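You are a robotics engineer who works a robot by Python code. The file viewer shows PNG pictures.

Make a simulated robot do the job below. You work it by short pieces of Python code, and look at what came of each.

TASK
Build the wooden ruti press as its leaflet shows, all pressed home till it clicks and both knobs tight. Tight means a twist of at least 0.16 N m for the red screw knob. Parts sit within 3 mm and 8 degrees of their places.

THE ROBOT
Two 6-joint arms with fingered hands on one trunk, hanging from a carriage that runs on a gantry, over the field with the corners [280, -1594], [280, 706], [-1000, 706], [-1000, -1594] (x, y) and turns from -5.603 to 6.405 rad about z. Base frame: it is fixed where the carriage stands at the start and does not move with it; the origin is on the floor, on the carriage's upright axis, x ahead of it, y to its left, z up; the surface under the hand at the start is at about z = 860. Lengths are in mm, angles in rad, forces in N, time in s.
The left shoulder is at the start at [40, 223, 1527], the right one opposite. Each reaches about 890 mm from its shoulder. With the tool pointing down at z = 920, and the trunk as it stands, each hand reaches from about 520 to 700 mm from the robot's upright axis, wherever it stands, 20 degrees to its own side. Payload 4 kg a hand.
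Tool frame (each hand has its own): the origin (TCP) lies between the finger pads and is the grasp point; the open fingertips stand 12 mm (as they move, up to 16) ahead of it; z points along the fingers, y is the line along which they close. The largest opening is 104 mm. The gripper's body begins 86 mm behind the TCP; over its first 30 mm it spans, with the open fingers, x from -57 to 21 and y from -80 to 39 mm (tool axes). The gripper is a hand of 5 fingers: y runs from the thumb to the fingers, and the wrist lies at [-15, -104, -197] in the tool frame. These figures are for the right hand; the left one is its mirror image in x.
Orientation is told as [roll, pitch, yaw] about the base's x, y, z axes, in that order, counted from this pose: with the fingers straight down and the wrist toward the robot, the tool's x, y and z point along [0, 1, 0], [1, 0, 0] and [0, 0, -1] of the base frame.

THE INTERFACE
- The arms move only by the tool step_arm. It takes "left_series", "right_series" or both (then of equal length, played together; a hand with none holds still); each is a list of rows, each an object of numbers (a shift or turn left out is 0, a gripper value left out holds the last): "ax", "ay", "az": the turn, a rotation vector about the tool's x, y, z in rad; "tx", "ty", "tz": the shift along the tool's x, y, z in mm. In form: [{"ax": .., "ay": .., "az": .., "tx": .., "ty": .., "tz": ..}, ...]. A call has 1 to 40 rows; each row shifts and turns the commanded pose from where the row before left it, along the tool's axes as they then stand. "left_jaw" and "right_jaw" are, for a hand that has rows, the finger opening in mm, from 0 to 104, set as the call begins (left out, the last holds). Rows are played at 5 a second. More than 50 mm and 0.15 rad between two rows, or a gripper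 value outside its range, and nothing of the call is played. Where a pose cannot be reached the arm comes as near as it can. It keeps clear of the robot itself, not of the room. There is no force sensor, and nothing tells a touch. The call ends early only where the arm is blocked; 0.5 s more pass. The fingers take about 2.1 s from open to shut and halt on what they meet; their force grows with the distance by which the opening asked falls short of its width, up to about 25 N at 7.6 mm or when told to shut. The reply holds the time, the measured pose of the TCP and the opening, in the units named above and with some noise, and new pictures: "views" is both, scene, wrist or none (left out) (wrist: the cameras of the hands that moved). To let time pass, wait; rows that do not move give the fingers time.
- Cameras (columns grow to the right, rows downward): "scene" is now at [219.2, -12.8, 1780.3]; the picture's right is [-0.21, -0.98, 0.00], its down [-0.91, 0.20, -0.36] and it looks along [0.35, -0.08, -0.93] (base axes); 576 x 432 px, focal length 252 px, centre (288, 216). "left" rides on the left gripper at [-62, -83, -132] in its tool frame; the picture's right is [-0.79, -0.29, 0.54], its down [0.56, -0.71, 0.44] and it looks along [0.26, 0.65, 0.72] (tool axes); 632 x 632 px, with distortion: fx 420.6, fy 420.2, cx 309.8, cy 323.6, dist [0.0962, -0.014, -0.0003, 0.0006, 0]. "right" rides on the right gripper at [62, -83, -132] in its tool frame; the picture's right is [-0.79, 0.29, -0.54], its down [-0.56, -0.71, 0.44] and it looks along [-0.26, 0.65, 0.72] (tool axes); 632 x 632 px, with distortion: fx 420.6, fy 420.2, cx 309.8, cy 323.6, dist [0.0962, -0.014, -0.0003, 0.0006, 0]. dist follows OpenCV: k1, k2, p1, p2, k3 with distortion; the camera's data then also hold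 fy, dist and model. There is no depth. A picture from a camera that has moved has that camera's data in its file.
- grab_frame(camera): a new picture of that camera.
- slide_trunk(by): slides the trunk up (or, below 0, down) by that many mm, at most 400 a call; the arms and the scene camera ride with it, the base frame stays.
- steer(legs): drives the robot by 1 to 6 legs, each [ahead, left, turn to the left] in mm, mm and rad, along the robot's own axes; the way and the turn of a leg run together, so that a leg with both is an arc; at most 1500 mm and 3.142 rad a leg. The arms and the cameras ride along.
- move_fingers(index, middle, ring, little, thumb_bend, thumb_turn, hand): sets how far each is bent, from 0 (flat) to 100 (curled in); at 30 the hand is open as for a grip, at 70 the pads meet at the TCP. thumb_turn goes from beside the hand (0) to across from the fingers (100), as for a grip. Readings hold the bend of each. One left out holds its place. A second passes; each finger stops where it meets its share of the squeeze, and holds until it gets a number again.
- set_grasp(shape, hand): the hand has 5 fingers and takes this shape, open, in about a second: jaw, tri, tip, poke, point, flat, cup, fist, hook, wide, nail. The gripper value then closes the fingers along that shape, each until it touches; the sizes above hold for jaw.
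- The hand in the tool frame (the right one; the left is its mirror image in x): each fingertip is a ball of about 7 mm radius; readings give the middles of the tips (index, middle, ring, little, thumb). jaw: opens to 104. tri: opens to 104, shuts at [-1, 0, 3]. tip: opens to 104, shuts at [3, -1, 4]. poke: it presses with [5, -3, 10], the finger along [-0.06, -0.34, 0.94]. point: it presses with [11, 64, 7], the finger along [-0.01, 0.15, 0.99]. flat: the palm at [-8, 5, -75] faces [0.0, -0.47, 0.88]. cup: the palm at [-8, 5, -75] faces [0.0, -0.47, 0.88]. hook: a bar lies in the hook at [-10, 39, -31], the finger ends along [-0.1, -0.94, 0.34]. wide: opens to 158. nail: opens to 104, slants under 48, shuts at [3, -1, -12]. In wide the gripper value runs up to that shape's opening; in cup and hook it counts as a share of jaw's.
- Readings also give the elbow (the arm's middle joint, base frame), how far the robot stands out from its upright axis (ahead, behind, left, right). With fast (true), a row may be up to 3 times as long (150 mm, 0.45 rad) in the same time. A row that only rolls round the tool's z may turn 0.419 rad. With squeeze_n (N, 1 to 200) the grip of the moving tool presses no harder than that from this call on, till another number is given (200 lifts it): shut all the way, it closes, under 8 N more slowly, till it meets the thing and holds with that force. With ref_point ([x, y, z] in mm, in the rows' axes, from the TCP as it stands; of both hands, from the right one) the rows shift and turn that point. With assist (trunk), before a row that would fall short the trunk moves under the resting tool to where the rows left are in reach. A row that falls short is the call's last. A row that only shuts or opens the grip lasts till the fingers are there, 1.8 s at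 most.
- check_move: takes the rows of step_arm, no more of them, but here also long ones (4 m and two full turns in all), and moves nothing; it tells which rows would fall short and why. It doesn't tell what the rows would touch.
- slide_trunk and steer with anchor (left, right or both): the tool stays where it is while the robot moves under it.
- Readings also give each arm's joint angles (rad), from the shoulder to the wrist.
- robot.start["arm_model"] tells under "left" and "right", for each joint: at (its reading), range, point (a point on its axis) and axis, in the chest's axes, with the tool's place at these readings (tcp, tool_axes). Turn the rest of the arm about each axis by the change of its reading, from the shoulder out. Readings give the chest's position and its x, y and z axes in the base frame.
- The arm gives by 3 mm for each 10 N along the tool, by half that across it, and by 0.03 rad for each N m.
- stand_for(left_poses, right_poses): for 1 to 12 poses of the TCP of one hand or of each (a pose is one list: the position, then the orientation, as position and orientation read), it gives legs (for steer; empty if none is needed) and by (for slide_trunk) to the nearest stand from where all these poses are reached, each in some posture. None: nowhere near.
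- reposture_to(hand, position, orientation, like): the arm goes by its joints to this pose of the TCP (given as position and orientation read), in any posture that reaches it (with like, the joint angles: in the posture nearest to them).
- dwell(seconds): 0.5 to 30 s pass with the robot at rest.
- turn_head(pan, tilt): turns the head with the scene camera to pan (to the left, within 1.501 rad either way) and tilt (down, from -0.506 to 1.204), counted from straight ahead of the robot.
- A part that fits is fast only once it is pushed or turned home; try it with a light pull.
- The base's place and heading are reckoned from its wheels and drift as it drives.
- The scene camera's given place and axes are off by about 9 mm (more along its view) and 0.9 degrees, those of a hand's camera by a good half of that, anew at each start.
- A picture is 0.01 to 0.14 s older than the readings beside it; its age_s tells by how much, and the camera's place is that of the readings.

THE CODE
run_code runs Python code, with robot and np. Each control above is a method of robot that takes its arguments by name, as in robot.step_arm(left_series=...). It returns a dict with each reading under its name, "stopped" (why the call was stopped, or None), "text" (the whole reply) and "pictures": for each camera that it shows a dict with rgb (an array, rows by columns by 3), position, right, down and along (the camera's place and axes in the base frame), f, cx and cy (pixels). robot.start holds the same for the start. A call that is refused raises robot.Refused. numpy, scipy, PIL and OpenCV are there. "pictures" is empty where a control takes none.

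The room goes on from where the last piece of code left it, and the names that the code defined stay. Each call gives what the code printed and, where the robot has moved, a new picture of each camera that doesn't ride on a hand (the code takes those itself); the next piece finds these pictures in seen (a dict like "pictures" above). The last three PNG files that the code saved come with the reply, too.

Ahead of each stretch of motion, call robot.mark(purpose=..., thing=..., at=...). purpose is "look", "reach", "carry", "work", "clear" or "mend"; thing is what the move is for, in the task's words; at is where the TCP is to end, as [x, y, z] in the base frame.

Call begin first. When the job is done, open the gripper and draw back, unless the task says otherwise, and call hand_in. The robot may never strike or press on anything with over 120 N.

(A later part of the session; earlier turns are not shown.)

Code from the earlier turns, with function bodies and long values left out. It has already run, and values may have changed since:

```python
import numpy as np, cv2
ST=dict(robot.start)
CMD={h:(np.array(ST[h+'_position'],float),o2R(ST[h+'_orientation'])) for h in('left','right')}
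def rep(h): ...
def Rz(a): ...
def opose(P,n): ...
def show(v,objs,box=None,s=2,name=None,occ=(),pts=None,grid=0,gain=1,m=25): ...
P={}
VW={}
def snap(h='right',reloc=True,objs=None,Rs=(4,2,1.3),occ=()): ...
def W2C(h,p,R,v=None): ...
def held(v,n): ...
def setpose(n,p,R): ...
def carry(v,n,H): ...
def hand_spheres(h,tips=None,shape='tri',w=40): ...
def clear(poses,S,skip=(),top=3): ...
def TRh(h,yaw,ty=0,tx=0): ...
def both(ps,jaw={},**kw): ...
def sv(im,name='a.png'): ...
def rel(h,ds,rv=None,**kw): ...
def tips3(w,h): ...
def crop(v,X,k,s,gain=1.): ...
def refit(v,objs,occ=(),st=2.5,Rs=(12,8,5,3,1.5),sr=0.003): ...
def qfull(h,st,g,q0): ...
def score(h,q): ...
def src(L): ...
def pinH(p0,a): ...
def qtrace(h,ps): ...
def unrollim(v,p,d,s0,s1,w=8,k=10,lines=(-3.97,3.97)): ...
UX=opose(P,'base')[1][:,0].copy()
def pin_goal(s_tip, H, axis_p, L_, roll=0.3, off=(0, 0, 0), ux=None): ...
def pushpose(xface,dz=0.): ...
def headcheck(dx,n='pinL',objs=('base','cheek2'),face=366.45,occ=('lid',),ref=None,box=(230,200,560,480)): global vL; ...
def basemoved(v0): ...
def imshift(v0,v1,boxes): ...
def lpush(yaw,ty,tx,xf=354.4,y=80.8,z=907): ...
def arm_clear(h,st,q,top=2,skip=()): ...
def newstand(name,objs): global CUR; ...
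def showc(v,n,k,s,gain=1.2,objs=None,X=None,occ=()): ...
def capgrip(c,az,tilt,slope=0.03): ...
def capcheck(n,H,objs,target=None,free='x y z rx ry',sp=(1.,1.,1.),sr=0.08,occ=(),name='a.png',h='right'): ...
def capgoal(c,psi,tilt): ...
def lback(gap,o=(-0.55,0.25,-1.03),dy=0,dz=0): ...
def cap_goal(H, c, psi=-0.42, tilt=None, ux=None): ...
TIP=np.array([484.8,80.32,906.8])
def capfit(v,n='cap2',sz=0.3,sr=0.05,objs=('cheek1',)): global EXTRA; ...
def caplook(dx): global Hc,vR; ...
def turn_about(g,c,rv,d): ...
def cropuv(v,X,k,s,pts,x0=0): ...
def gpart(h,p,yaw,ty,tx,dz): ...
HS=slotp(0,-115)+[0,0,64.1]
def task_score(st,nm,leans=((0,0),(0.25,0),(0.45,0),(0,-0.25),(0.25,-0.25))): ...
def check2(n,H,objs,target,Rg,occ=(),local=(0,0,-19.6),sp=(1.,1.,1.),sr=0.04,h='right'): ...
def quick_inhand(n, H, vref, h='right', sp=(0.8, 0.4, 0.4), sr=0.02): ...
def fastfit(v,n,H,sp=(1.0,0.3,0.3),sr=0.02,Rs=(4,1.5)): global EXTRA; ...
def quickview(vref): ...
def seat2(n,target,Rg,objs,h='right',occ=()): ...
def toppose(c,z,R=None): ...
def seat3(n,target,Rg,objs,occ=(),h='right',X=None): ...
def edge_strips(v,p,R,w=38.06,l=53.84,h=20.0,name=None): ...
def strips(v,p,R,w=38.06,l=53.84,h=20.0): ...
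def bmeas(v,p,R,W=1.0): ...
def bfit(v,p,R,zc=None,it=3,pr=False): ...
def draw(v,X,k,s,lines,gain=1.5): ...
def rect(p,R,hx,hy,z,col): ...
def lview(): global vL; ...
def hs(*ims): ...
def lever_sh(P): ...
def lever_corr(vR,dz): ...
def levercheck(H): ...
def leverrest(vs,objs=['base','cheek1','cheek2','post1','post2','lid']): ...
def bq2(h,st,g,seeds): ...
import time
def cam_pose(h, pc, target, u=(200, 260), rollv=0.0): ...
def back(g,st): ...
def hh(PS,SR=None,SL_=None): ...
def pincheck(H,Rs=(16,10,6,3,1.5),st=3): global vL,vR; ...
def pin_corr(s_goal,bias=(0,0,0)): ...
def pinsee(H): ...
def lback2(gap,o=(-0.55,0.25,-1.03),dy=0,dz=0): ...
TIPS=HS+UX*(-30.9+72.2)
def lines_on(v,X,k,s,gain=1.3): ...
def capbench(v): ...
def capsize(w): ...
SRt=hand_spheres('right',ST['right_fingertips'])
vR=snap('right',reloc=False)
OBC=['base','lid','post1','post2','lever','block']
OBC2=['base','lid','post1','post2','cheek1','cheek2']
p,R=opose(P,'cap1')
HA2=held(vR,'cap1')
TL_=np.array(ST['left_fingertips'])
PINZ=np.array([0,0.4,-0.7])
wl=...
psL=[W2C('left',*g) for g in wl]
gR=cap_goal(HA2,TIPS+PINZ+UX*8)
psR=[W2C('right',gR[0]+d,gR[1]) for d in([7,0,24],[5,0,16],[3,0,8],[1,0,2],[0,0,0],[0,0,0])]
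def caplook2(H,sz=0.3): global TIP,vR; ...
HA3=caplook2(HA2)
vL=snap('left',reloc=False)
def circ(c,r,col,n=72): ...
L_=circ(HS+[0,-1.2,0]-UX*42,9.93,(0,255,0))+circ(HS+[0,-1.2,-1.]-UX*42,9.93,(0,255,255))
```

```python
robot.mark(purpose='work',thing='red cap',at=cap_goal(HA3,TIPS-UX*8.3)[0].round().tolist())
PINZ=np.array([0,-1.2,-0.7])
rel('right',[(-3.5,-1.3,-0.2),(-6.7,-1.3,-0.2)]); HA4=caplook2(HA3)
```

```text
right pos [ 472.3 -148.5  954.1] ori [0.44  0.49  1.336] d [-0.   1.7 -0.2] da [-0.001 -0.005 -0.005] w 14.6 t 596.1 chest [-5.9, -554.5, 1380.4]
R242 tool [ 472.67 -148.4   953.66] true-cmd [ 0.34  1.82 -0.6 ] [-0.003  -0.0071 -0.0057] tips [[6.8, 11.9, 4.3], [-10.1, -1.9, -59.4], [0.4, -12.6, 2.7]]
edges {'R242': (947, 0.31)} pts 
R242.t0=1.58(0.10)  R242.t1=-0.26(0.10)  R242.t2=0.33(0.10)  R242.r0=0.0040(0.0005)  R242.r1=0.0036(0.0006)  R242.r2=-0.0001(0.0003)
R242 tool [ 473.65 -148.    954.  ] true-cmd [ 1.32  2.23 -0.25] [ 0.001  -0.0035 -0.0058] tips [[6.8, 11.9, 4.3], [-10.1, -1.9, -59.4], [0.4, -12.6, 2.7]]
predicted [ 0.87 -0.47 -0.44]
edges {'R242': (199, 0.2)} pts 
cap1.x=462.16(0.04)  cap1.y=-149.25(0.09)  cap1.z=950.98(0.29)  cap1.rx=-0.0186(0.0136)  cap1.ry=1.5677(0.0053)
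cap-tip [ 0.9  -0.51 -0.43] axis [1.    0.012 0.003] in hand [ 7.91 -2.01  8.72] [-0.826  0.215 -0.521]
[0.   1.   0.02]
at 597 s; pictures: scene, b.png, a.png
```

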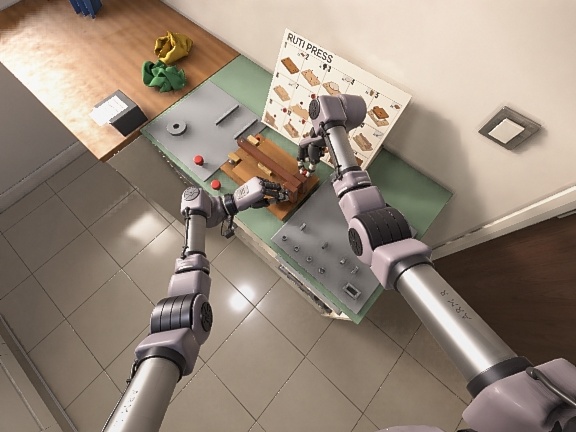

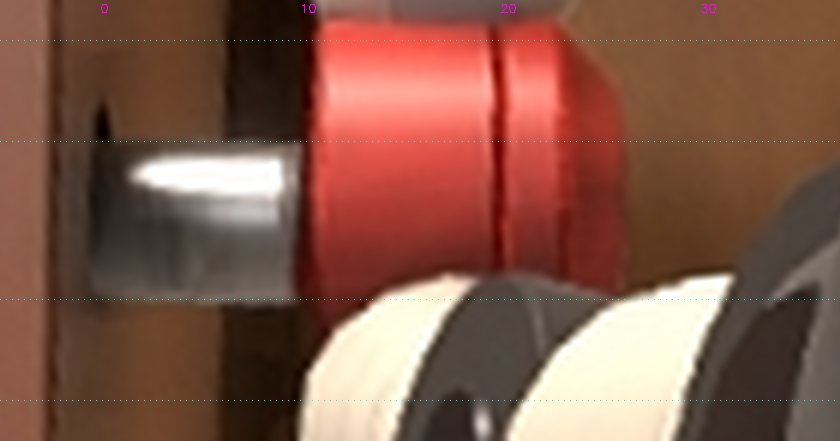

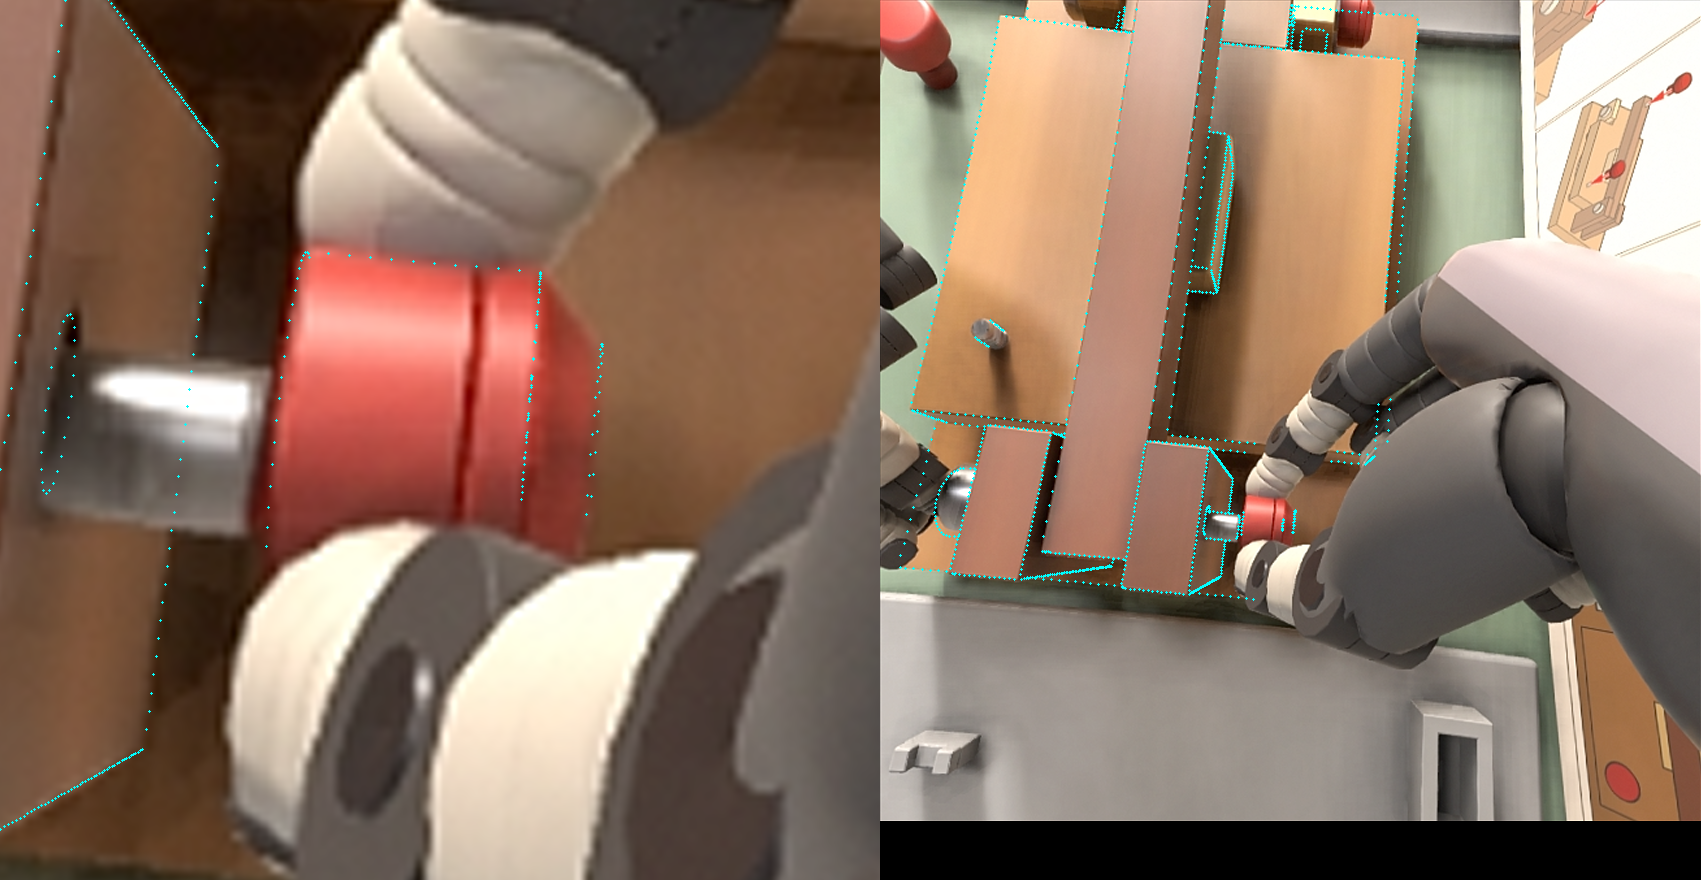

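```python
rel('right',[(0,-1.0,-0.2),(-0.6,-1.1,-0.2),(-2.2,-1.1,-0.2),(-4,-1.1,-0.2)]); rep('left'); HA5=caplook2(HA4)
```

```text
right pos [ 469.1 -149.3  955.7] ori [0.439 0.49  1.336] d [0.8 2.  1.6] da [-0.001 -0.006 -0.004] w 14.6 t 600.1 chest [-6.0, -554.5, 1380.4]
left pos [ 360.4 -154.2  952.9] ori [-0.461 -0.983 -0.159] d [-0.2  0.8 -0.1] da [-0.001 -0.001  0.001] w 0.2 t 600.1 chest [-6.0, -554.5, 1380.4]
R243 tool [ 468.42 -150.4   953.36] true-cmd [ 0.1   0.92 -0.7 ] [-0.0018 -0.0056 -0.0065] tips [[6.2, 12.3, 4.2], [-10.1, -1.9, -59.4], [-0.3, -13.6, 2.7]]
edges {'R243': (883, 0.3)} pts 
R243.t0=1.73(0.11)  R243.t1=0.47(0.10)  R243.t2=0.89(0.10)  R243.r0=0.0032(0.0005)  R243.r1=0.0028(0.0006)  R243.r2=0.0003(0.0003)
R243 tool [ 469.68 -149.4   954.26] true-cmd [1.36 1.92 0.21] [ 0.0014 -0.0028 -0.0062] tips [[6.2, 12.3, 4.2], [-10.1, -1.9, -59.4], [-0.3, -13.6, 2.7]]
predicted [-3.07 -1.9  -0.17]
edges {'R243': (231, 0.19)} pts 
cap1.x=458.30(0.03)  cap1.y=-150.59(0.09)  cap1.z=951.19(0.29)  cap1.rx=-0.0154(0.0113)  cap1.ry=1.5681(0.0048)
cap-tip [-2.96 -1.84 -0.22] axis [1.    0.01  0.003] in hand [ 7.82 -1.91  8.69] [-0.827  0.213 -0.521]
[0.   1.   0.03]
at 601 s; pictures: scene, b.png, a.png
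```

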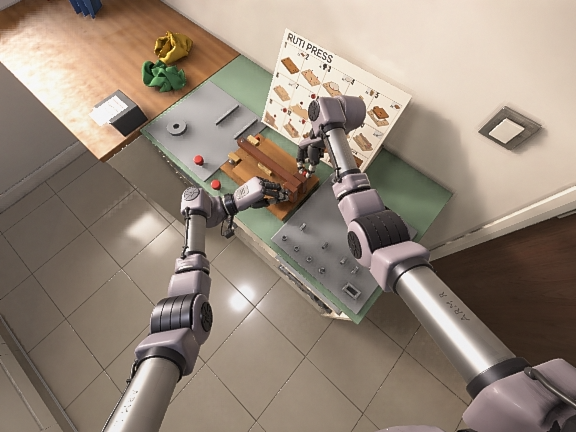

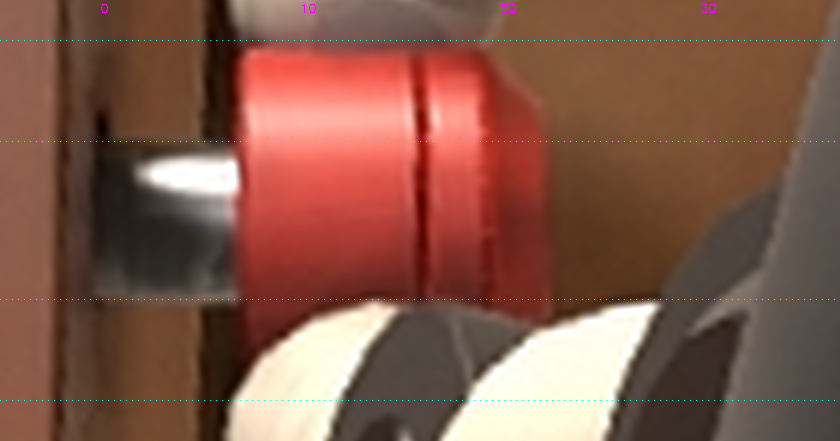

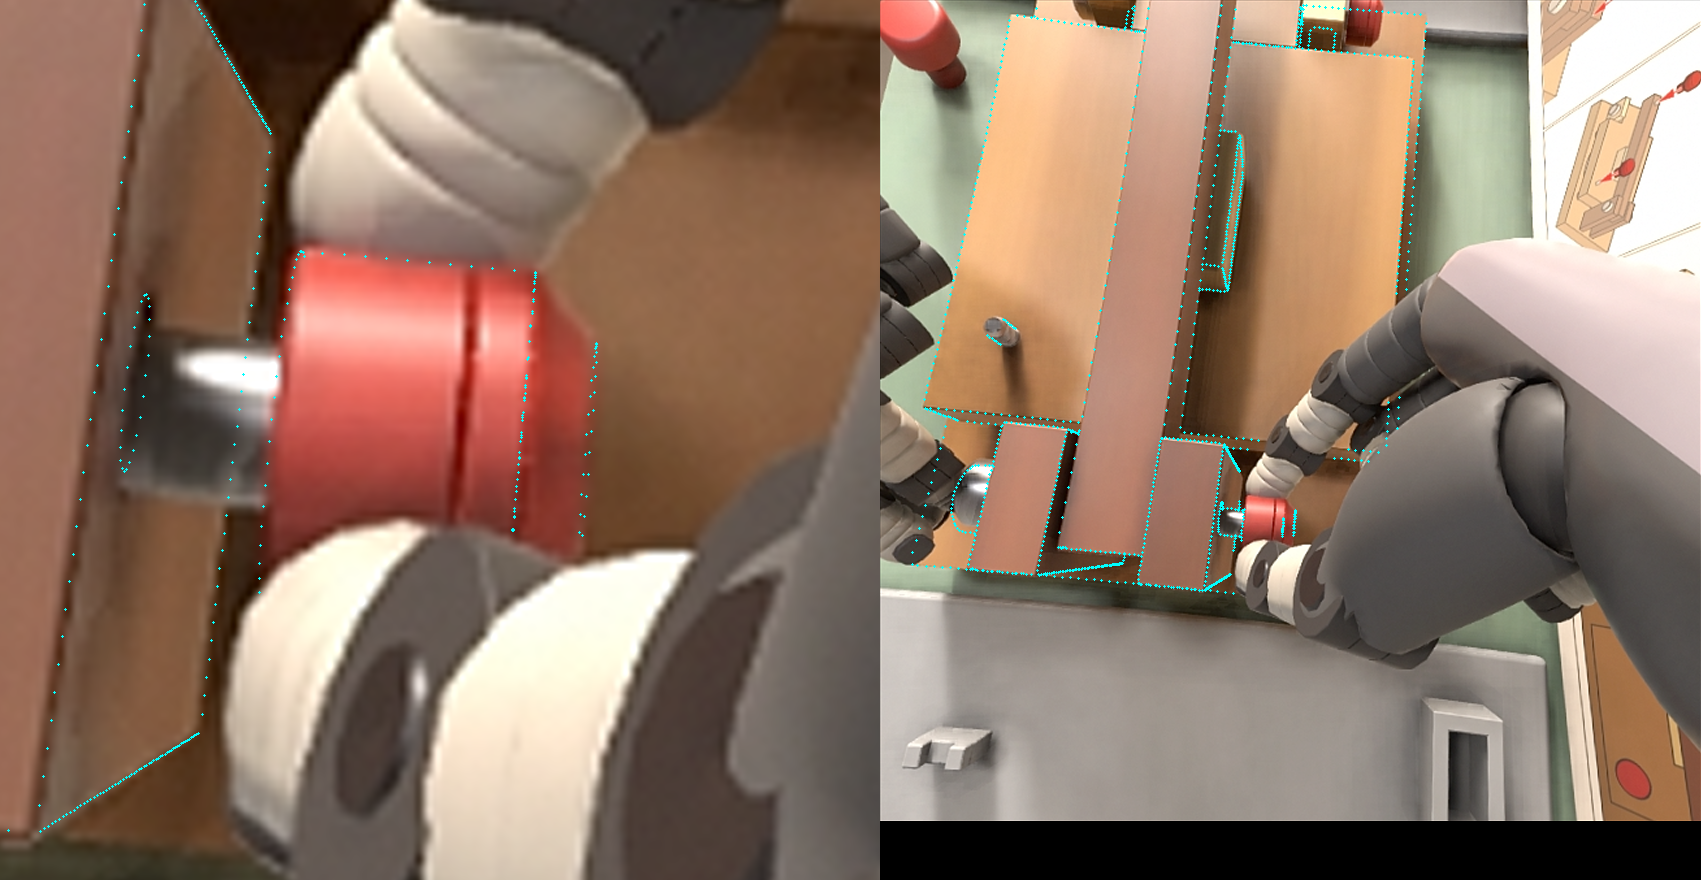

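```python
pR,RR=CMD['right']; pL,RL=CMD['left']
sR_=[1.5,3.2,4.8,6.3,7.8,9.3,10.3]; sL_=[0,0.2,0.6,1.4,2.5,3.6,4.4]
both({'right':[(pR-UX*s+[0,0.2,-0.1],RR) for s in sR_],'left':[(pL+UX*s,RL) for s in sL_]},jaw={'right':0},squeeze_n=20)
print(ST['left_fingertips'],ST['right_fingertips']); HA6=caplook2(HA5)
```

```text
right pos [ 463.2 -149.5  955.3] ori [0.431 0.488 1.327] d [5.2 1.6 1.3] da [-0.001 -0.013 -0.009] w 13.1 t 604.8 chest [-5.7, -554.5, 1380.4]
left pos [ 362.2 -153.   953.8] ori [-0.461 -0.983 -0.16 ] d [-2.8  2.   0.8] da [-0.001 -0.001 -0.   ] w 0.2 t 604.8 chest [-5.7, -554.5, 1380.4]
[[-6.3, 7.2, 4.6], [9.6, 0.0, 3.0], [26.9, -4.7, -63.8], [42.9, -8.6, -69.3], [0.2, 0.7, 1.6]] [[6.6, 11.7, 3.0], [-10.1, -1.9, -59.4], [-26.4, -5.2, -66.3], [-43.0, -6.0, -70.8], [-0.6, -12.1, 1.9]]
R244 tool [ 461.32 -149.66  955.4 ] true-cmd [3.3  1.45 1.44] [ 0.0037 -0.0127 -0.0104] tips [[6.6, 11.7, 3.0], [-10.1, -1.9, -59.4], [-0.6, -12.1, 1.9]]
edges {'R244': (786, 0.32)} pts 
R244.t0=2.63(0.11)  R244.t1=0.26(0.11)  R244.t2=-0.20(0.11)  R244.r0=-0.0006(0.0005)  R244.r1=0.0004(0.0006)  R244.r2=-0.0008(0.0003)
R244 tool [ 463.89 -149.51  955.19] true-cmd [5.87 1.6  1.24] [ 0.0031 -0.0123 -0.0112] tips [[6.6, 11.7, 3.0], [-10.1, -1.9, -59.4], [-0.6, -12.1, 1.9]]
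predicted [-8.72 -1.89  0.6 ]
edges {'R244': (207, 0.22)} pts 
cap1.x=453.71(0.04)  cap1.y=-150.81(0.09)  cap1.z=951.87(0.29)  cap1.rx=-0.0845(0.0132)  cap1.ry=1.5527(0.0065)
cap-tip [-7.54 -2.07  0.46] axis [0.998 0.054 0.016] in hand [ 6.72 -1.76  8.25] [-0.804  0.253 -0.538]
[0.   1.   0.03]
at 605 s; pictures: scene, b.png, a.png
```

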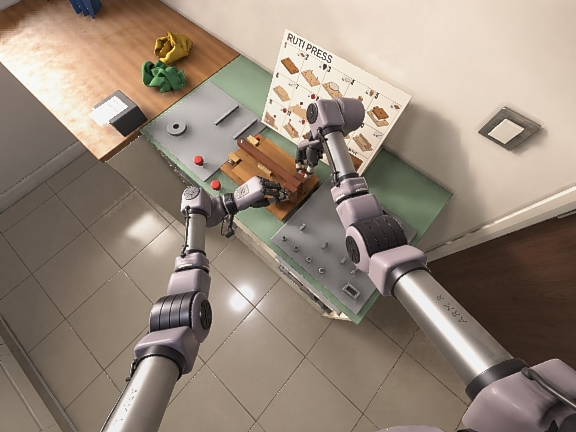

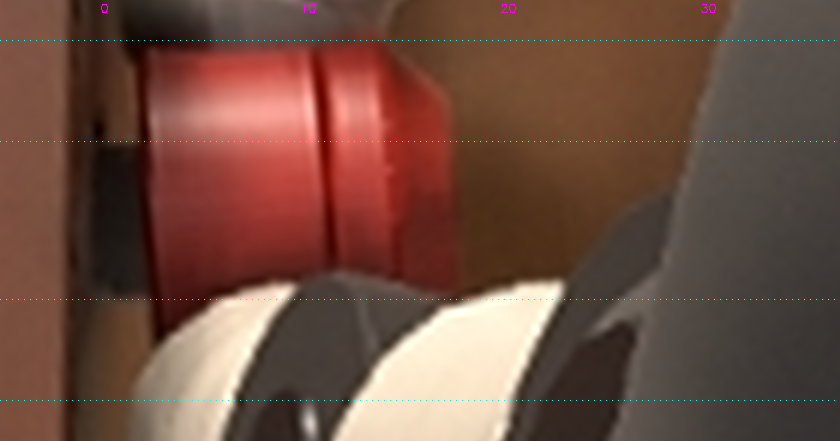

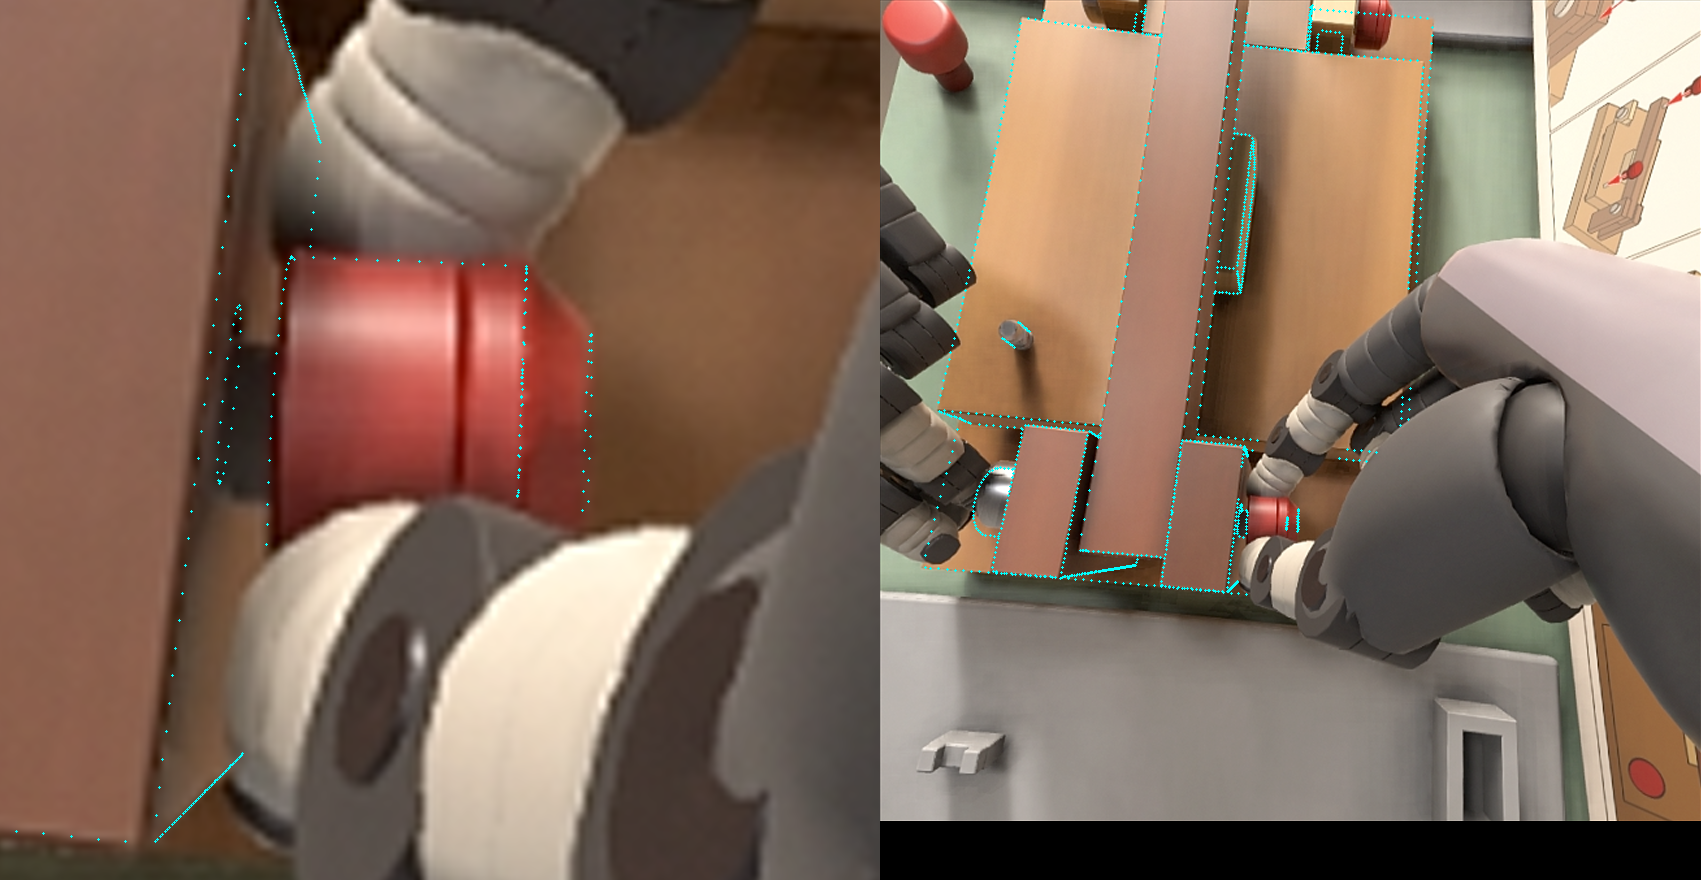

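```python
pR,RR=CMD['right']; pL,RL=CMD['left']
both({'right':[(pR-UX*s+[0,0,-0.3],RR) for s in(0.6,1.2,1.8)],'left':[(pL+UX*s,RL) for s in(0.5,1.0,1.5)]},jaw={'right':0},squeeze_n=25)
print(ST['left_fingertips'],ST['right_fingertips']); HA7=caplook2(HA6)
sv(hs(*[cv2.resize(np.clip(VW[w]['pic']['rgb'][350:470,230:350]*1.4,0,255).astype(np.uint8),None,fx=3.4,fy=3.4,interpolation=cv2.INTER_CUBIC) for w in('R159','R160','R161',vR)]),'c.png')
```

```text
right pos [ 463.1 -149.5  955.3] ori [0.431 0.486 1.326] d [6.9 1.6 1.6] da [ 0.001 -0.013 -0.01 ] w 12.6 t 608.8 chest [-5.4, -554.5, 1380.4]
left pos [ 364.4 -152.7  954.1] ori [-0.459 -0.984 -0.158] d [-2.1  2.3  1.1] da [ 0.    -0.002  0.004] w 0.2 t 608.8 chest [-5.4, -554.5, 1380.4]
[[-6.3, 7.2, 4.6], [10.1, -1.9, 1.4], [26.4, -4.9, -62.9], [42.8, -8.7, -68.7], [0.2, 0.7, 1.6]] [[6.6, 11.7, 3.0], [-10.1, -1.9, -59.4], [-26.4, -5.2, -66.3], [-43.0, -6.0, -70.8], [-0.4, -12.4, 1.9]]
R245 tool [ 461.73 -150.44  955.99] true-cmd [5.5  0.66 2.34] [ 0.0003 -0.0168 -0.0158] tips [[6.6, 11.7, 3.0], [-10.1, -1.9, -59.4], [-0.4, -12.4, 1.9]]
edges {'R245': (800, 0.33)} pts 
R245.t0=2.31(0.11)  R245.t1=0.72(0.10)  R245.t2=-0.89(0.11)  R245.r0=0.0021(0.0005)  R245.r1=0.0015(0.0006)  R245.r2=0.0012(0.0003)
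R245 tool [ 463.79 -149.37  955.11] true-cmd [7.56 1.73 1.46] [ 0.0024 -0.0152 -0.0146] tips [[6.6, 11.7, 3.0], [-10.1, -1.9, -59.4], [-0.4, -12.4, 1.9]]
predicted [-7.64 -1.9   0.35]
edges {'R245': (211, 0.17)} pts 
cap1.x=453.03(0.04)  cap1.y=-150.45(0.09)  cap1.z=951.75(0.29)  cap1.rx=0.0067(0.0123)  cap1.ry=1.5509(0.0053)
cap-tip [-8.23 -1.71  0.34] axis [ 1.    -0.004  0.02 ] in hand [ 7.28 -1.71  8.5 ] [-0.827  0.206 -0.523]
[0.   1.   0.03]
at 609 s; pictures: scene, b.png, a.png, c.png
```

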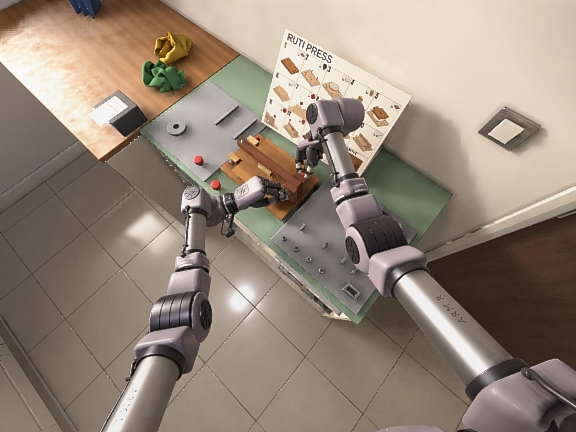

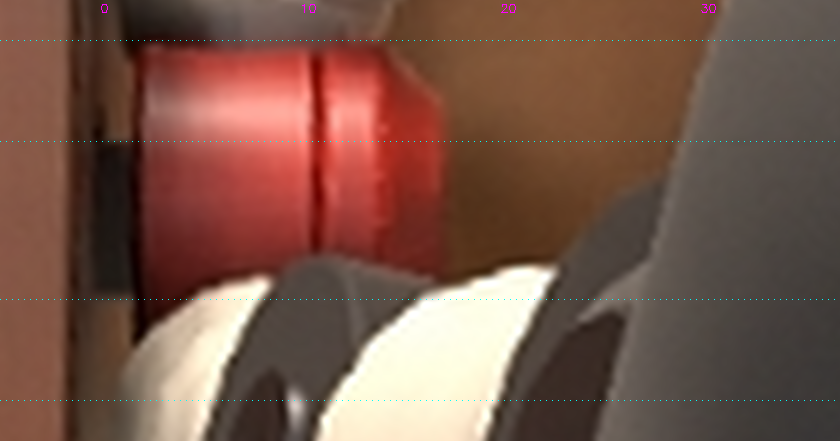

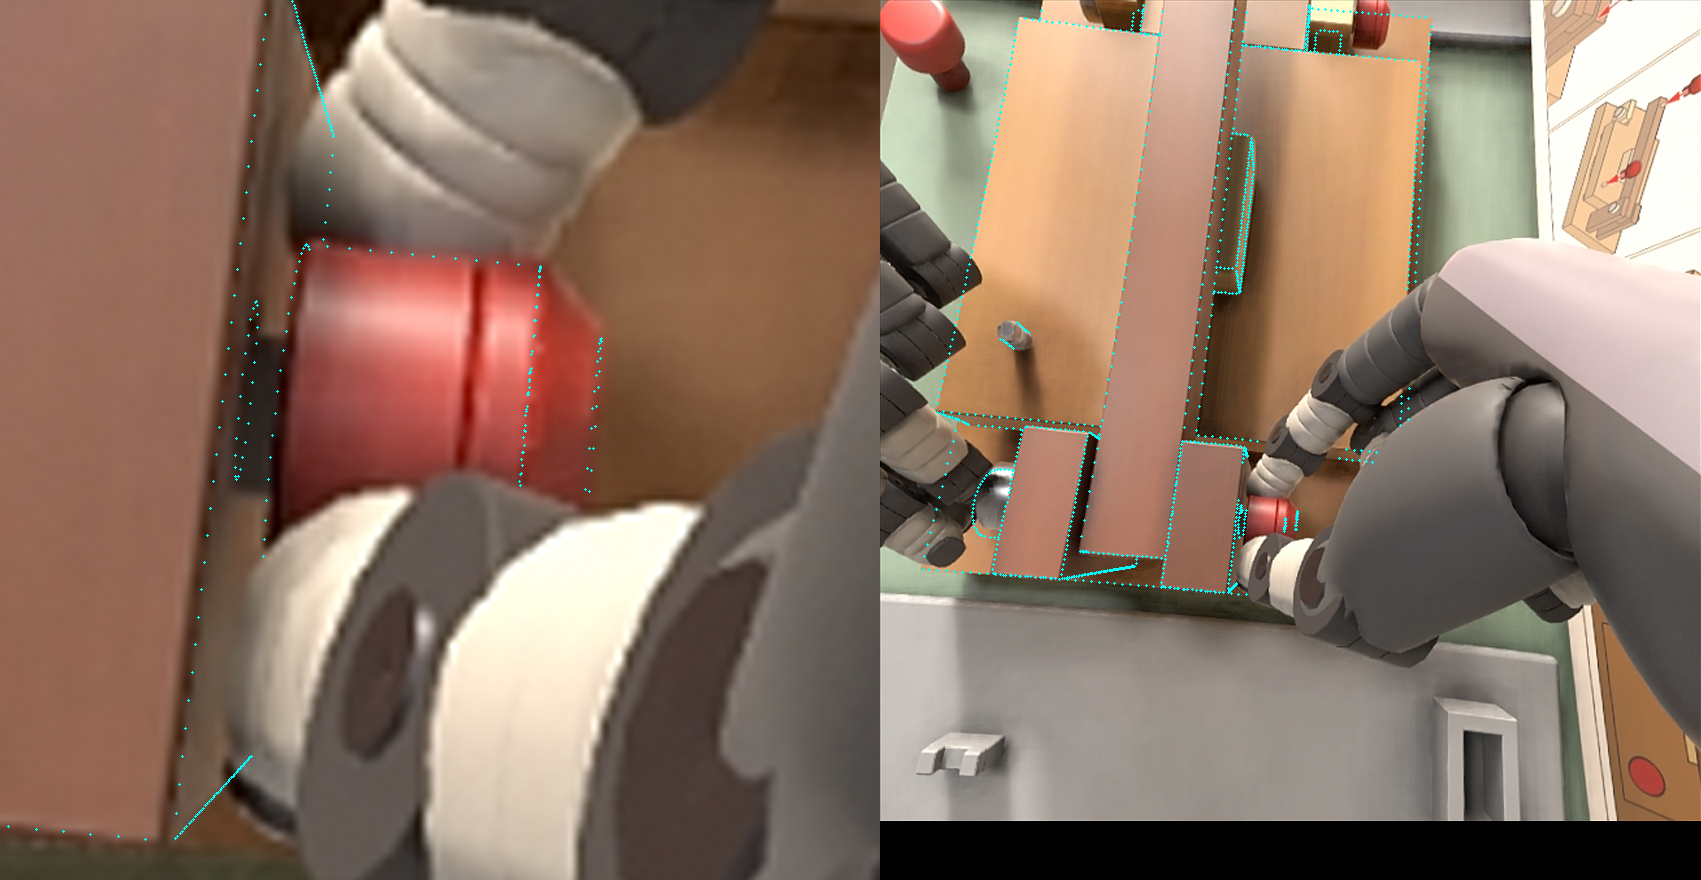

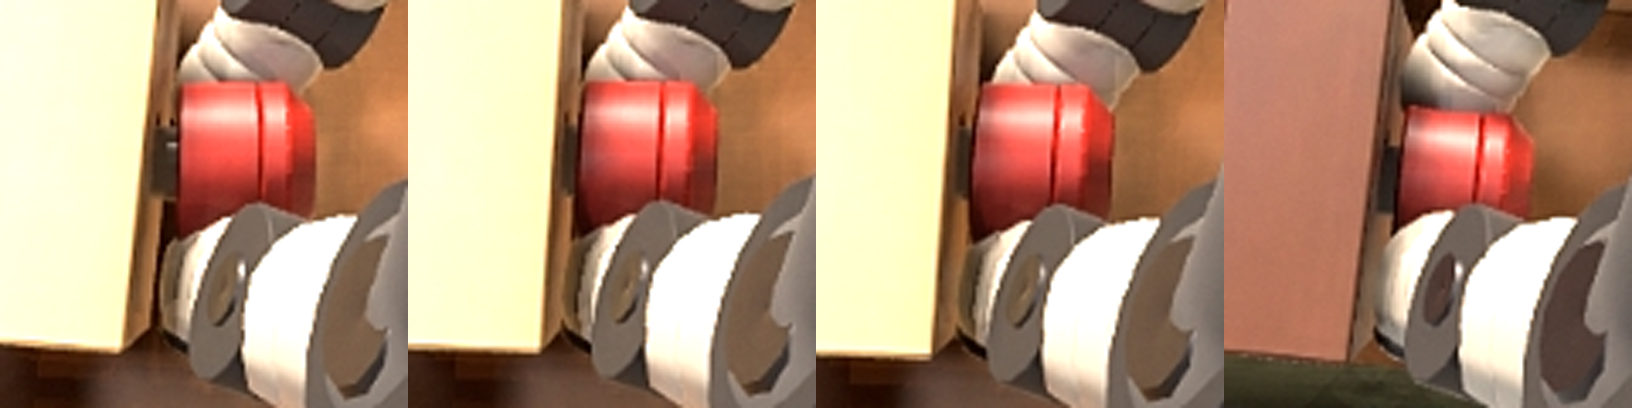

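```python
pR,RR=CMD['right']; pL,RL=CMD['left']
both({'right':[(pR+UX*s+[0,0,0.3],RR) for s in(2,4.2,6.3,7.5,8.6,9.6)],'left':[(pL-UX*s,RL) for s in(2,4,6,12,22,30)]})
print(ST['right_fingertips']); HA8=caplook2(HA7)
```

```text
right pos [ 463.8 -148.9  953.5] ori [0.445 0.488 1.341] d [-2.   2.2 -0.5] da [ 0.002 -0.001 -0.002] w 12.3 t 613.4 chest [-6.3, -554.3, 1380.4]
left pos [ 335.8 -151.9  952.5] ori [-0.46  -0.98  -0.158] d [-0.7  3.  -0.5] da [0.    0.002 0.003] w 0.2 t 613.4 chest [-6.3, -554.3, 1380.4]
[[6.6, 11.7, 3.0], [-10.1, -1.9, -59.4], [-26.4, -5.2, -66.3], [-43.0, -6.0, -70.8], [0.0, -13.8, 2.1]]
R246 tool [ 462.62 -149.65  953.37] true-cmd [-3.2   1.47 -0.58] [ 0.0019 -0.0015 -0.0048] tips [[6.6, 11.7, 3.0], [-10.1, -1.9, -59.4], [0.0, -13.8, 2.1]]
edges {'R246': (816, 0.36)} pts 
R246.t0=2.26(0.11)  R246.t1=0.48(0.10)  R246.t2=0.24(0.10)  R246.r0=0.0013(0.0005)  R246.r1=0.0025(0.0006)  R246.r2=0.0001(0.0003)
R246 tool [ 464.48 -148.96  953.62] true-cmd [-1.34  2.17 -0.34] [ 0.0033  0.0009 -0.0046] tips [[6.6, 11.7, 3.0], [-10.1, -1.9, -59.4], [0.0, -13.8, 2.1]]
predicted [-7.58 -1.4  -0.98]
edges {'R246': (219, 0.2)} pts 
cap1.x=452.95(0.04)  cap1.y=-150.18(0.09)  cap1.z=950.39(0.29)  cap1.rx=0.0095(0.0125)  cap1.ry=1.5693(0.0052)
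cap-tip [-8.31 -1.44 -1.02] axis [ 1.    -0.006  0.001] in hand [ 7.85 -1.88  8.93] [-0.833  0.197 -0.517]
[0.   1.   0.03]
at 614 s; pictures: scene, b.png, a.png
```

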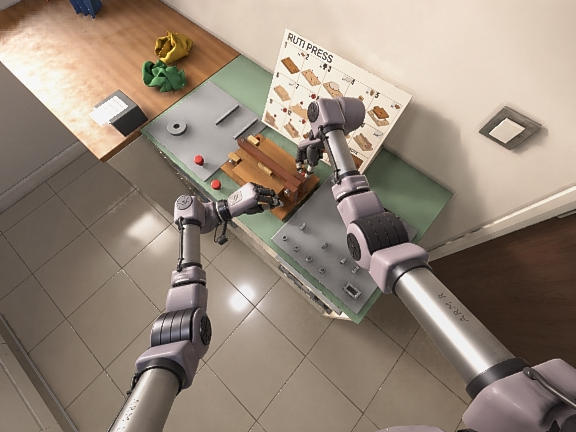

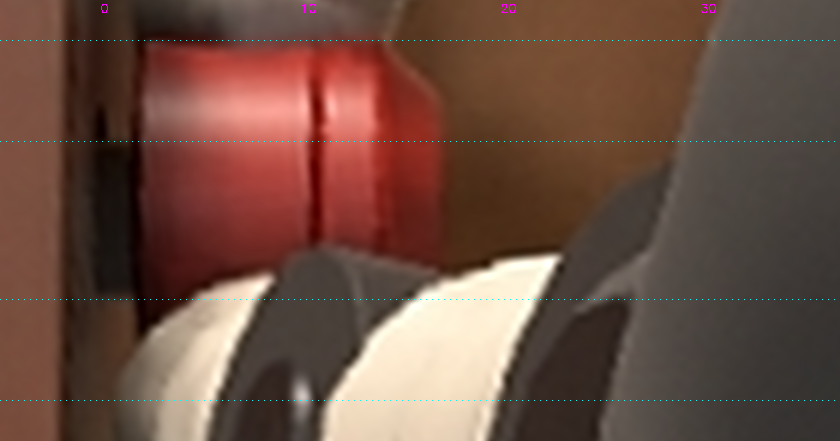

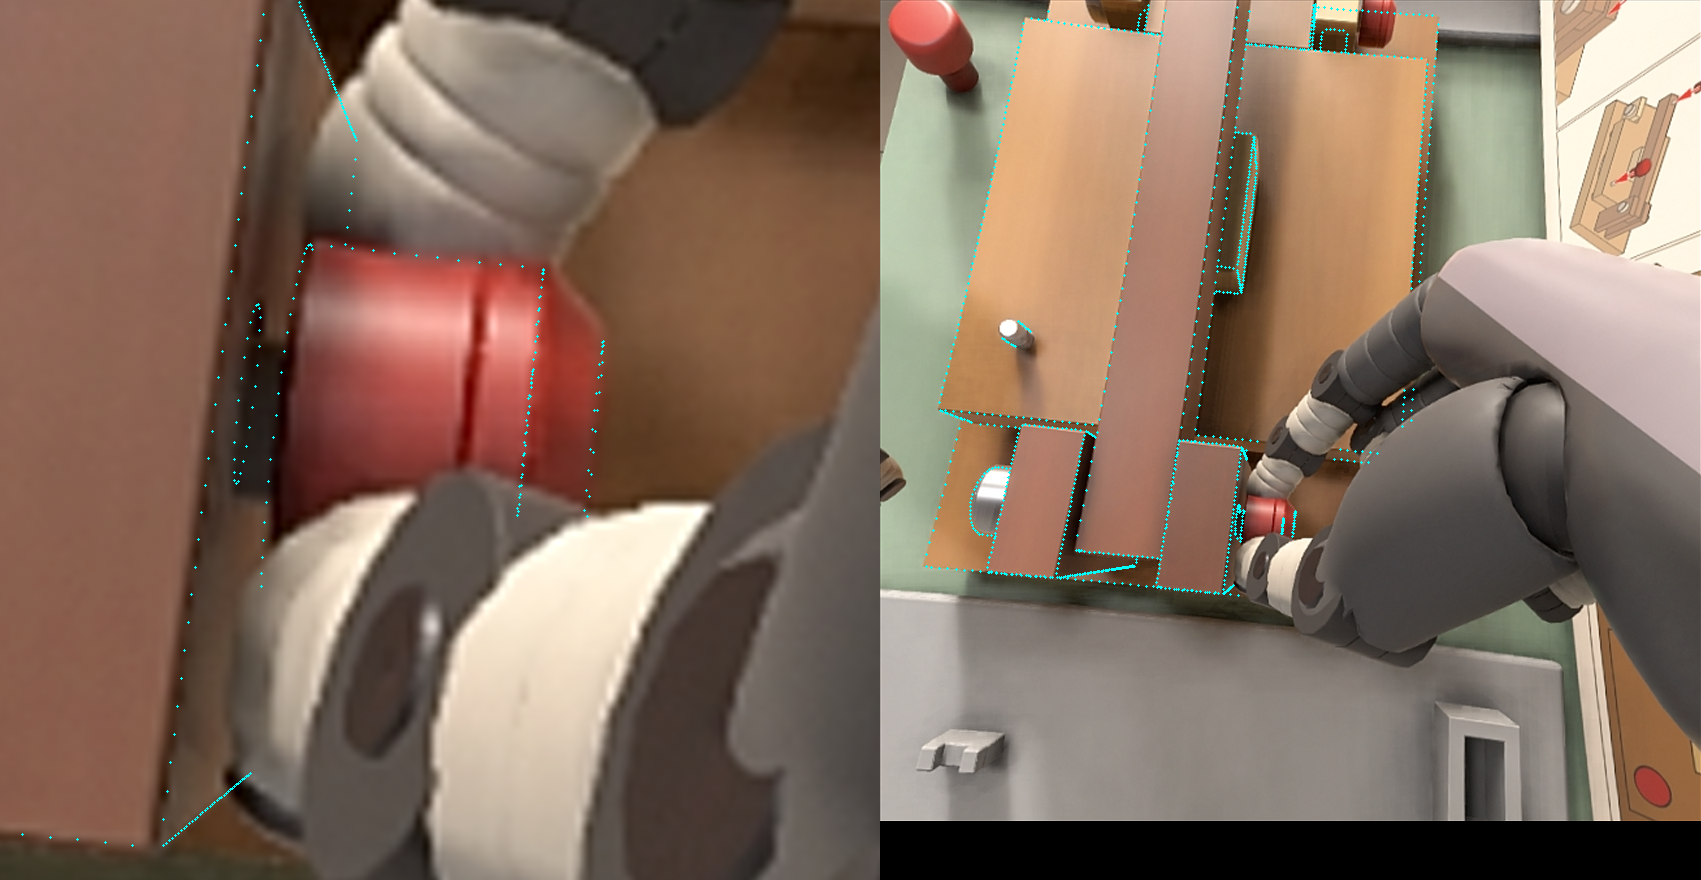

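```python
setpose('pinS',*pinH(HS+[0,-1,-0.7]-UX*30.9,-UX))
am=robot.start['arm_model']; print([ (np.round(j['range'],2).tolist()) for j in am['right']['joints']] if 'joints' in am['right'] else am['right'])
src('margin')
def kgrip(h,c,yaw,tx=0,ty=0,ctr=(-1.0,0,3.5)):
    R=TRh(h,yaw,ty,tx); return np.array(c,float)-R@(np.array(ctr)*([1,1,1] if h=='right' else [-1,1,1])),R
def yawrange(h,st,c,tx=0,ty=0,m=0.1,y0=None):
    y0=st[2] if y0 is None else y0
    s,q0=bq2(h,st,kgrip(h,c,y0,tx,ty),[np.array([0.3,0.4,0,1.4,0.3,-1.1,0])])
    if q0 is None or s<m: return 0,(0,0)
    out=[]
    for sg in(-1,1):
        q=q0; y=y0
        while abs(y-y0)<7:
            q1=qfull(h,st,kgrip(h,c,y+sg*0.15,tx,ty),q)
            if q1 is None or score(h,q1)<m or np.abs(q1-q).max()>0.45: break
            q=q1; y+=sg*0.15
        out.append(y)
    return round(out[1]-out[0],2),(round(out[0],2),round(out[1],2))
t0=time.time(); res=[]
for r in(380,440,500,560,620):
  for lat in(-380,-300,-220):
    for z in(1380,1480,1580):
        st=(0,0,0,z); res.append((*yawrange('right',st,(r,lat,990)),r,lat,z))
for r in sorted(res,reverse=True)[:10]: print(r)
print(time.time()-t0)
```

```text
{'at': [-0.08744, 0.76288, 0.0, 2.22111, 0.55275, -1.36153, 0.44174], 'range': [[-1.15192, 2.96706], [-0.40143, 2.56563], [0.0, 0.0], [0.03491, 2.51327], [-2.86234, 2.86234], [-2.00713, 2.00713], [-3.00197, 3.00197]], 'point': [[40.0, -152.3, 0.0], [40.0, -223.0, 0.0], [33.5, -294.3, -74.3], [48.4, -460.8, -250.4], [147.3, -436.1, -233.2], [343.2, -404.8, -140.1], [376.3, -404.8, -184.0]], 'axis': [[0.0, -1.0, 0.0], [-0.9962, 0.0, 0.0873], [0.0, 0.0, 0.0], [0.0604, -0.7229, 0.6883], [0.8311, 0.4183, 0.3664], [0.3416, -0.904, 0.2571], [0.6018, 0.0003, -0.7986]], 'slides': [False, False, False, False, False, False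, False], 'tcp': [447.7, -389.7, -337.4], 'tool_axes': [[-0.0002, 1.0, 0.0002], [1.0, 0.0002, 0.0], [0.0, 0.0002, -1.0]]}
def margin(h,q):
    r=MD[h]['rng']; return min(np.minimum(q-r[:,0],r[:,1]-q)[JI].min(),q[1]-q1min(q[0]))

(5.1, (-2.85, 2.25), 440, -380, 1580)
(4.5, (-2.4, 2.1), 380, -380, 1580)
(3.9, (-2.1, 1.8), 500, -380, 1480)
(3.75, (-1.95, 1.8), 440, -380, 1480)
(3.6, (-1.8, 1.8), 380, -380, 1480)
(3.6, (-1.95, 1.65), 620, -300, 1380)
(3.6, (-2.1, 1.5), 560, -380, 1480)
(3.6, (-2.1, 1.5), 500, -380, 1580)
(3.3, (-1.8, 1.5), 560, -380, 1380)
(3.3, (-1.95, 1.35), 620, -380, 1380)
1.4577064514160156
at 614 s; pictures: none, as the robot has not moved
```

```python
t0=time.time(); res=[]
for r in(260,320,380,440,500):
  for lat in(-520,-460,-400,-340):
    for dz in(560,600,640,680):
        st=(0,0,0,990+dz); res.append((*yawrange('right',st,(r,lat,990),m=0.12),r,lat,dz))
for r in sorted(res,reverse=True)[:14]: print(r)
print(time.time()-t0)
pl,Rl=opose(P,'lever'); studV=pl+Rl@[0,P['vs'],P['vh']/2]; pd,Rd=opose(P,'lid'); studD=pd+Rd@[P['ux'],P['uy'],0]; print(studV,studD)
for w in(31,44):
    S_=hand_spheres('right',tips3(w,'right'))
    for nm,s in(('lid',studD),('lever',studV)):
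        gs=[kgrip('right',s+[0,0,24.5],y) for y in np.arange(-3.1,3.1,0.1)]; print(w,nm,clear(gs,S_,skip=['knob1','knob2','cap1'],top=4))
```

```text
(5.55, (-3.0, 2.55), 320, -460, 640)
(5.4, (-2.85, 2.55), 320, -400, 680)
(5.4, (-2.85, 2.55), 320, -400, 640)
(5.4, (-3.0, 2.4), 380, -460, 600)
(5.25, (-2.85, 2.4), 380, -400, 640)
(5.25, (-2.85, 2.4), 320, -520, 600)
(5.1, (-2.7, 2.4), 260, -400, 640)
(4.8, (-2.55, 2.25), 380, -400, 600)
(4.8, (-2.55, 2.25), 320, -460, 600)
(4.65, (-2.4, 2.25), 260, -400, 600)
(4.65, (-2.7, 1.95), 440, -400, 600)
(4.65, (-2.7, 1.95), 380, -520, 560)
(4.65, (-2.85, 1.8), 440, -460, 560)
(4.65, (-3.15, 1.5), 320, -520, 640)
3.9956462383270264
[420.26423311  73.3265925  962.75197724] [360.11261789 -88.44097777 919.3       ]
31 lid [(2.2, 'post2', 4, 53), (2.4, 'lever', 4, 0), (11.9, 'pinS', 4, 50), (15.6, 'lid', 10, 59)]
31 lever [(15.6, 'lever', 10, 43), (57.0, 'cheek2', 10, 59), (57.1, 'cheek1', 10, 27), (59.8, 'lid', 10, 0)]
44 lid [(-2.3, 'post2', 4, 53), (-1.4, 'lever', 4, 0), (7.8, 'pinS', 1, 21), (11.7, 'block', 10, 34)]
44 lever [(16.3, 'lever', 10, 12), (56.1, 'cheek2', 10, 59), (56.2, 'cheek1', 10, 28), (59.8, 'lid', 10, 0)]
at 614 s; pictures: none, as the robot has not moved
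```

```python
np.set_printoptions(linewidth=200)
ys=np.arange(-3.2,3.3,0.2)
for h in('left','right'):
  for w in(31,42):
    S_=hand_spheres(h,tips3(w,h)); print(h,w,[int(round(clear(kgrip(h,studD+[0,0,25.5],y),S_,skip=['knob1','knob2','cap1'],top=1)[0][0])) for y in ys])
print(ys.round(1))
k1=opose(P,'knob1')[0]; k2=opose(P,'knob2')[0]
def stand_at(c,rel_,hd,z): return (*(np.array(c[:2])-Rz(hd)[:2,:2]@np.array(rel_,float)).round(),hd,z)
for hd in(0.,-0.3,0.2):
  for rel_ in((340,450),(360,430),(320,460)):
    stV=stand_at(studV,rel_,hd,1610); stD=stand_at(studD,rel_,hd,1570)
    print(hd,rel_,stV,yawrange('left',stV,studV+[0,0,25],m=0.12),yawrange('left',stV,studV+[0,0,37],m=0.12)[0],'pick k2',yawrange('left',stV,k2+[0,0,24],m=0.12,y0=1.0),'k1',yawrange('left',stV,k1+[0,0,24],m=0.12,y0=1.0)[1],'| lid',stD,yawrange('left',stD,studD+[0,0,25],m=0.12),'k1',yawrange('left',stD,k1+[0,0,24],m=0.12,y0=1.0)[1])
```

```text
left 31 [3, 4, 5, 8, 13, 16, 15, 12, 13, 15, 14, 11, 5, 4, 8, 8, 6, 4, 5, 6, 9, 13, 16, 16, 15, 9, 4, 2, 6, 7, 4, 3, 3]
left 42 [0, 0, 2, 5, 10, 16, 15, 12, 13, 15, 11, 8, 2, 2, 7, 5, 2, 1, 1, 3, 6, 10, 16, 17, 12, 8, 1, -1, 4, 4, 1, 0, 0]
right 31 [3, 3, 4, 7, 11, 16, 16, 16, 12, 6, 4, 8, 4, 5, 5, 4, 5, 4, 4, 6, 9, 14, 16, 16, 16, 12, 6, 2, 4, 8, 5, 4, 3]
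right 42 [0, 0, 1, 4, 8, 14, 17, 13, 9, 4, 1, 5, 1, 2, 1, 1, 2, 1, 1, 3, 7, 12, 17, 17, 14, 10, 4, -1, 1, 6, 2, 0, 0]
[-3.2 -3.  -2.8 -2.6 -2.4 -2.2 -2.  -1.8 -1.6 -1.4 -1.2 -1.  -0.8 -0.6 -0.4 -0.2  0.   0.2  0.4  0.6  0.8  1.   1.2  1.4  1.6  1.8  2.   2.2  2.4  2.6  2.8  3.   3.2]
0.0 (340, 450) (np.float64(80.0), np.float64(-377.0), 0.0, 1610) (5.55, (-2.55, 3.0)) 4.95 pick k2 (0, (0, 0)) k1 (1.0, 2.95) | lid (np.float64(20.0), np.float64(-538.0), 0.0, 1570) (5.55, (-2.55, 3.0)) k1 (1.0, 2.5)
0.0 (360, 430) (np.float64(60.0), np.float64(-357.0), 0.0, 1610) (5.55, (-2.55, 3.0)) 5.1 pick k2 (1.65, (1.0, 2.65)) k1 (0.85, 2.95) | lid (np.float64(0.0), np.float64(-518.0), 0.0, 1570) (5.55, (-2.55, 3.0)) k1 (1.0, 2.5)
0.0 (320, 460) (np.float64(100.0), np.float64(-387.0), 0.0, 1610) (5.4, (-2.55, 2.85)) 4.95 pick k2 (0, (0, 0)) k1 (1.0, 2.95) | lid (np.float64(40.0), np.float64(-548.0), 0.0, 1570) (5.55, (-2.55, 3.0)) k1 (0, 0)
-0.3 (340, 450) (np.float64(-38.0), np.float64(-256.0), -0.3, 1610) (5.55, (-2.85, 2.7)) 4.95 pick k2 (2.1, (0.7, 2.8)) k1 (0.55, 2.5) | lid (np.float64(-98.0), np.float64(-418.0), -0.3, 1570) (5.55, (-2.85, 2.7)) k1 (0.7, 2.8)
-0.3 (360, 430) (np.float64(-51.0), np.float64(-231.0), -0.3, 1610) (5.55, (-2.85, 2.7)) 5.1 pick k2 (2.1, (0.7, 2.8)) k1 (0.55, 2.5) | lid (np.float64(-111.0), np.float64(-393.0), -0.3, 1570) (5.55, (-2.85, 2.7)) k1 (0.7, 2.8)
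-0.3 (320, 460) (np.float64(-21.0), np.float64(-272.0), -0.3, 1610) (5.4, (-2.85, 2.55)) 4.95 pick k2 (1.95, (0.85, 2.8)) k1 (0.55, 2.5) | lid (np.float64(-82.0), np.float64(-433.0), -0.3, 1570) (5.55, (-2.85, 2.7)) k1 (0.7, 2.8)
0.2 (340, 450) (np.float64(176.0), np.float64(-435.0), 0.2, 1610) (5.55, (-2.35, 3.2)) 4.95 pick k2 (0, (0, 0)) k1 (0, 0) | lid (np.float64(116.0), np.float64(-597.0), 0.2, 1570) (5.55, (-2.35, 3.2)) k1 (0, 0)
0.2 (360, 430) (np.float64(153.0), np.float64(-420.0), 0.2, 1610) (5.55, (-2.35, 3.2)) 5.1 pick k2 (0, (0, 0)) k1 (0, 0) | lid (np.float64(93.0), np.float64(-581.0), 0.2, 1570) (5.55, (-2.35, 3.2)) k1 (0, 0)
0.2 (320, 460) (np.float64(198.0), np.float64(-441.0), 0.2, 1610) (5.4, (-2.35, 3.05)) 4.95 pick k2 (0, (0, 0)) k1 (0, 0) | lid (np.float64(138.0), np.float64(-603.0), 0.2, 1570) (5.55, (-2.35, 3.2)) k1 (0, 0)
at 614 s; pictures: none, as the robot has not moved
```

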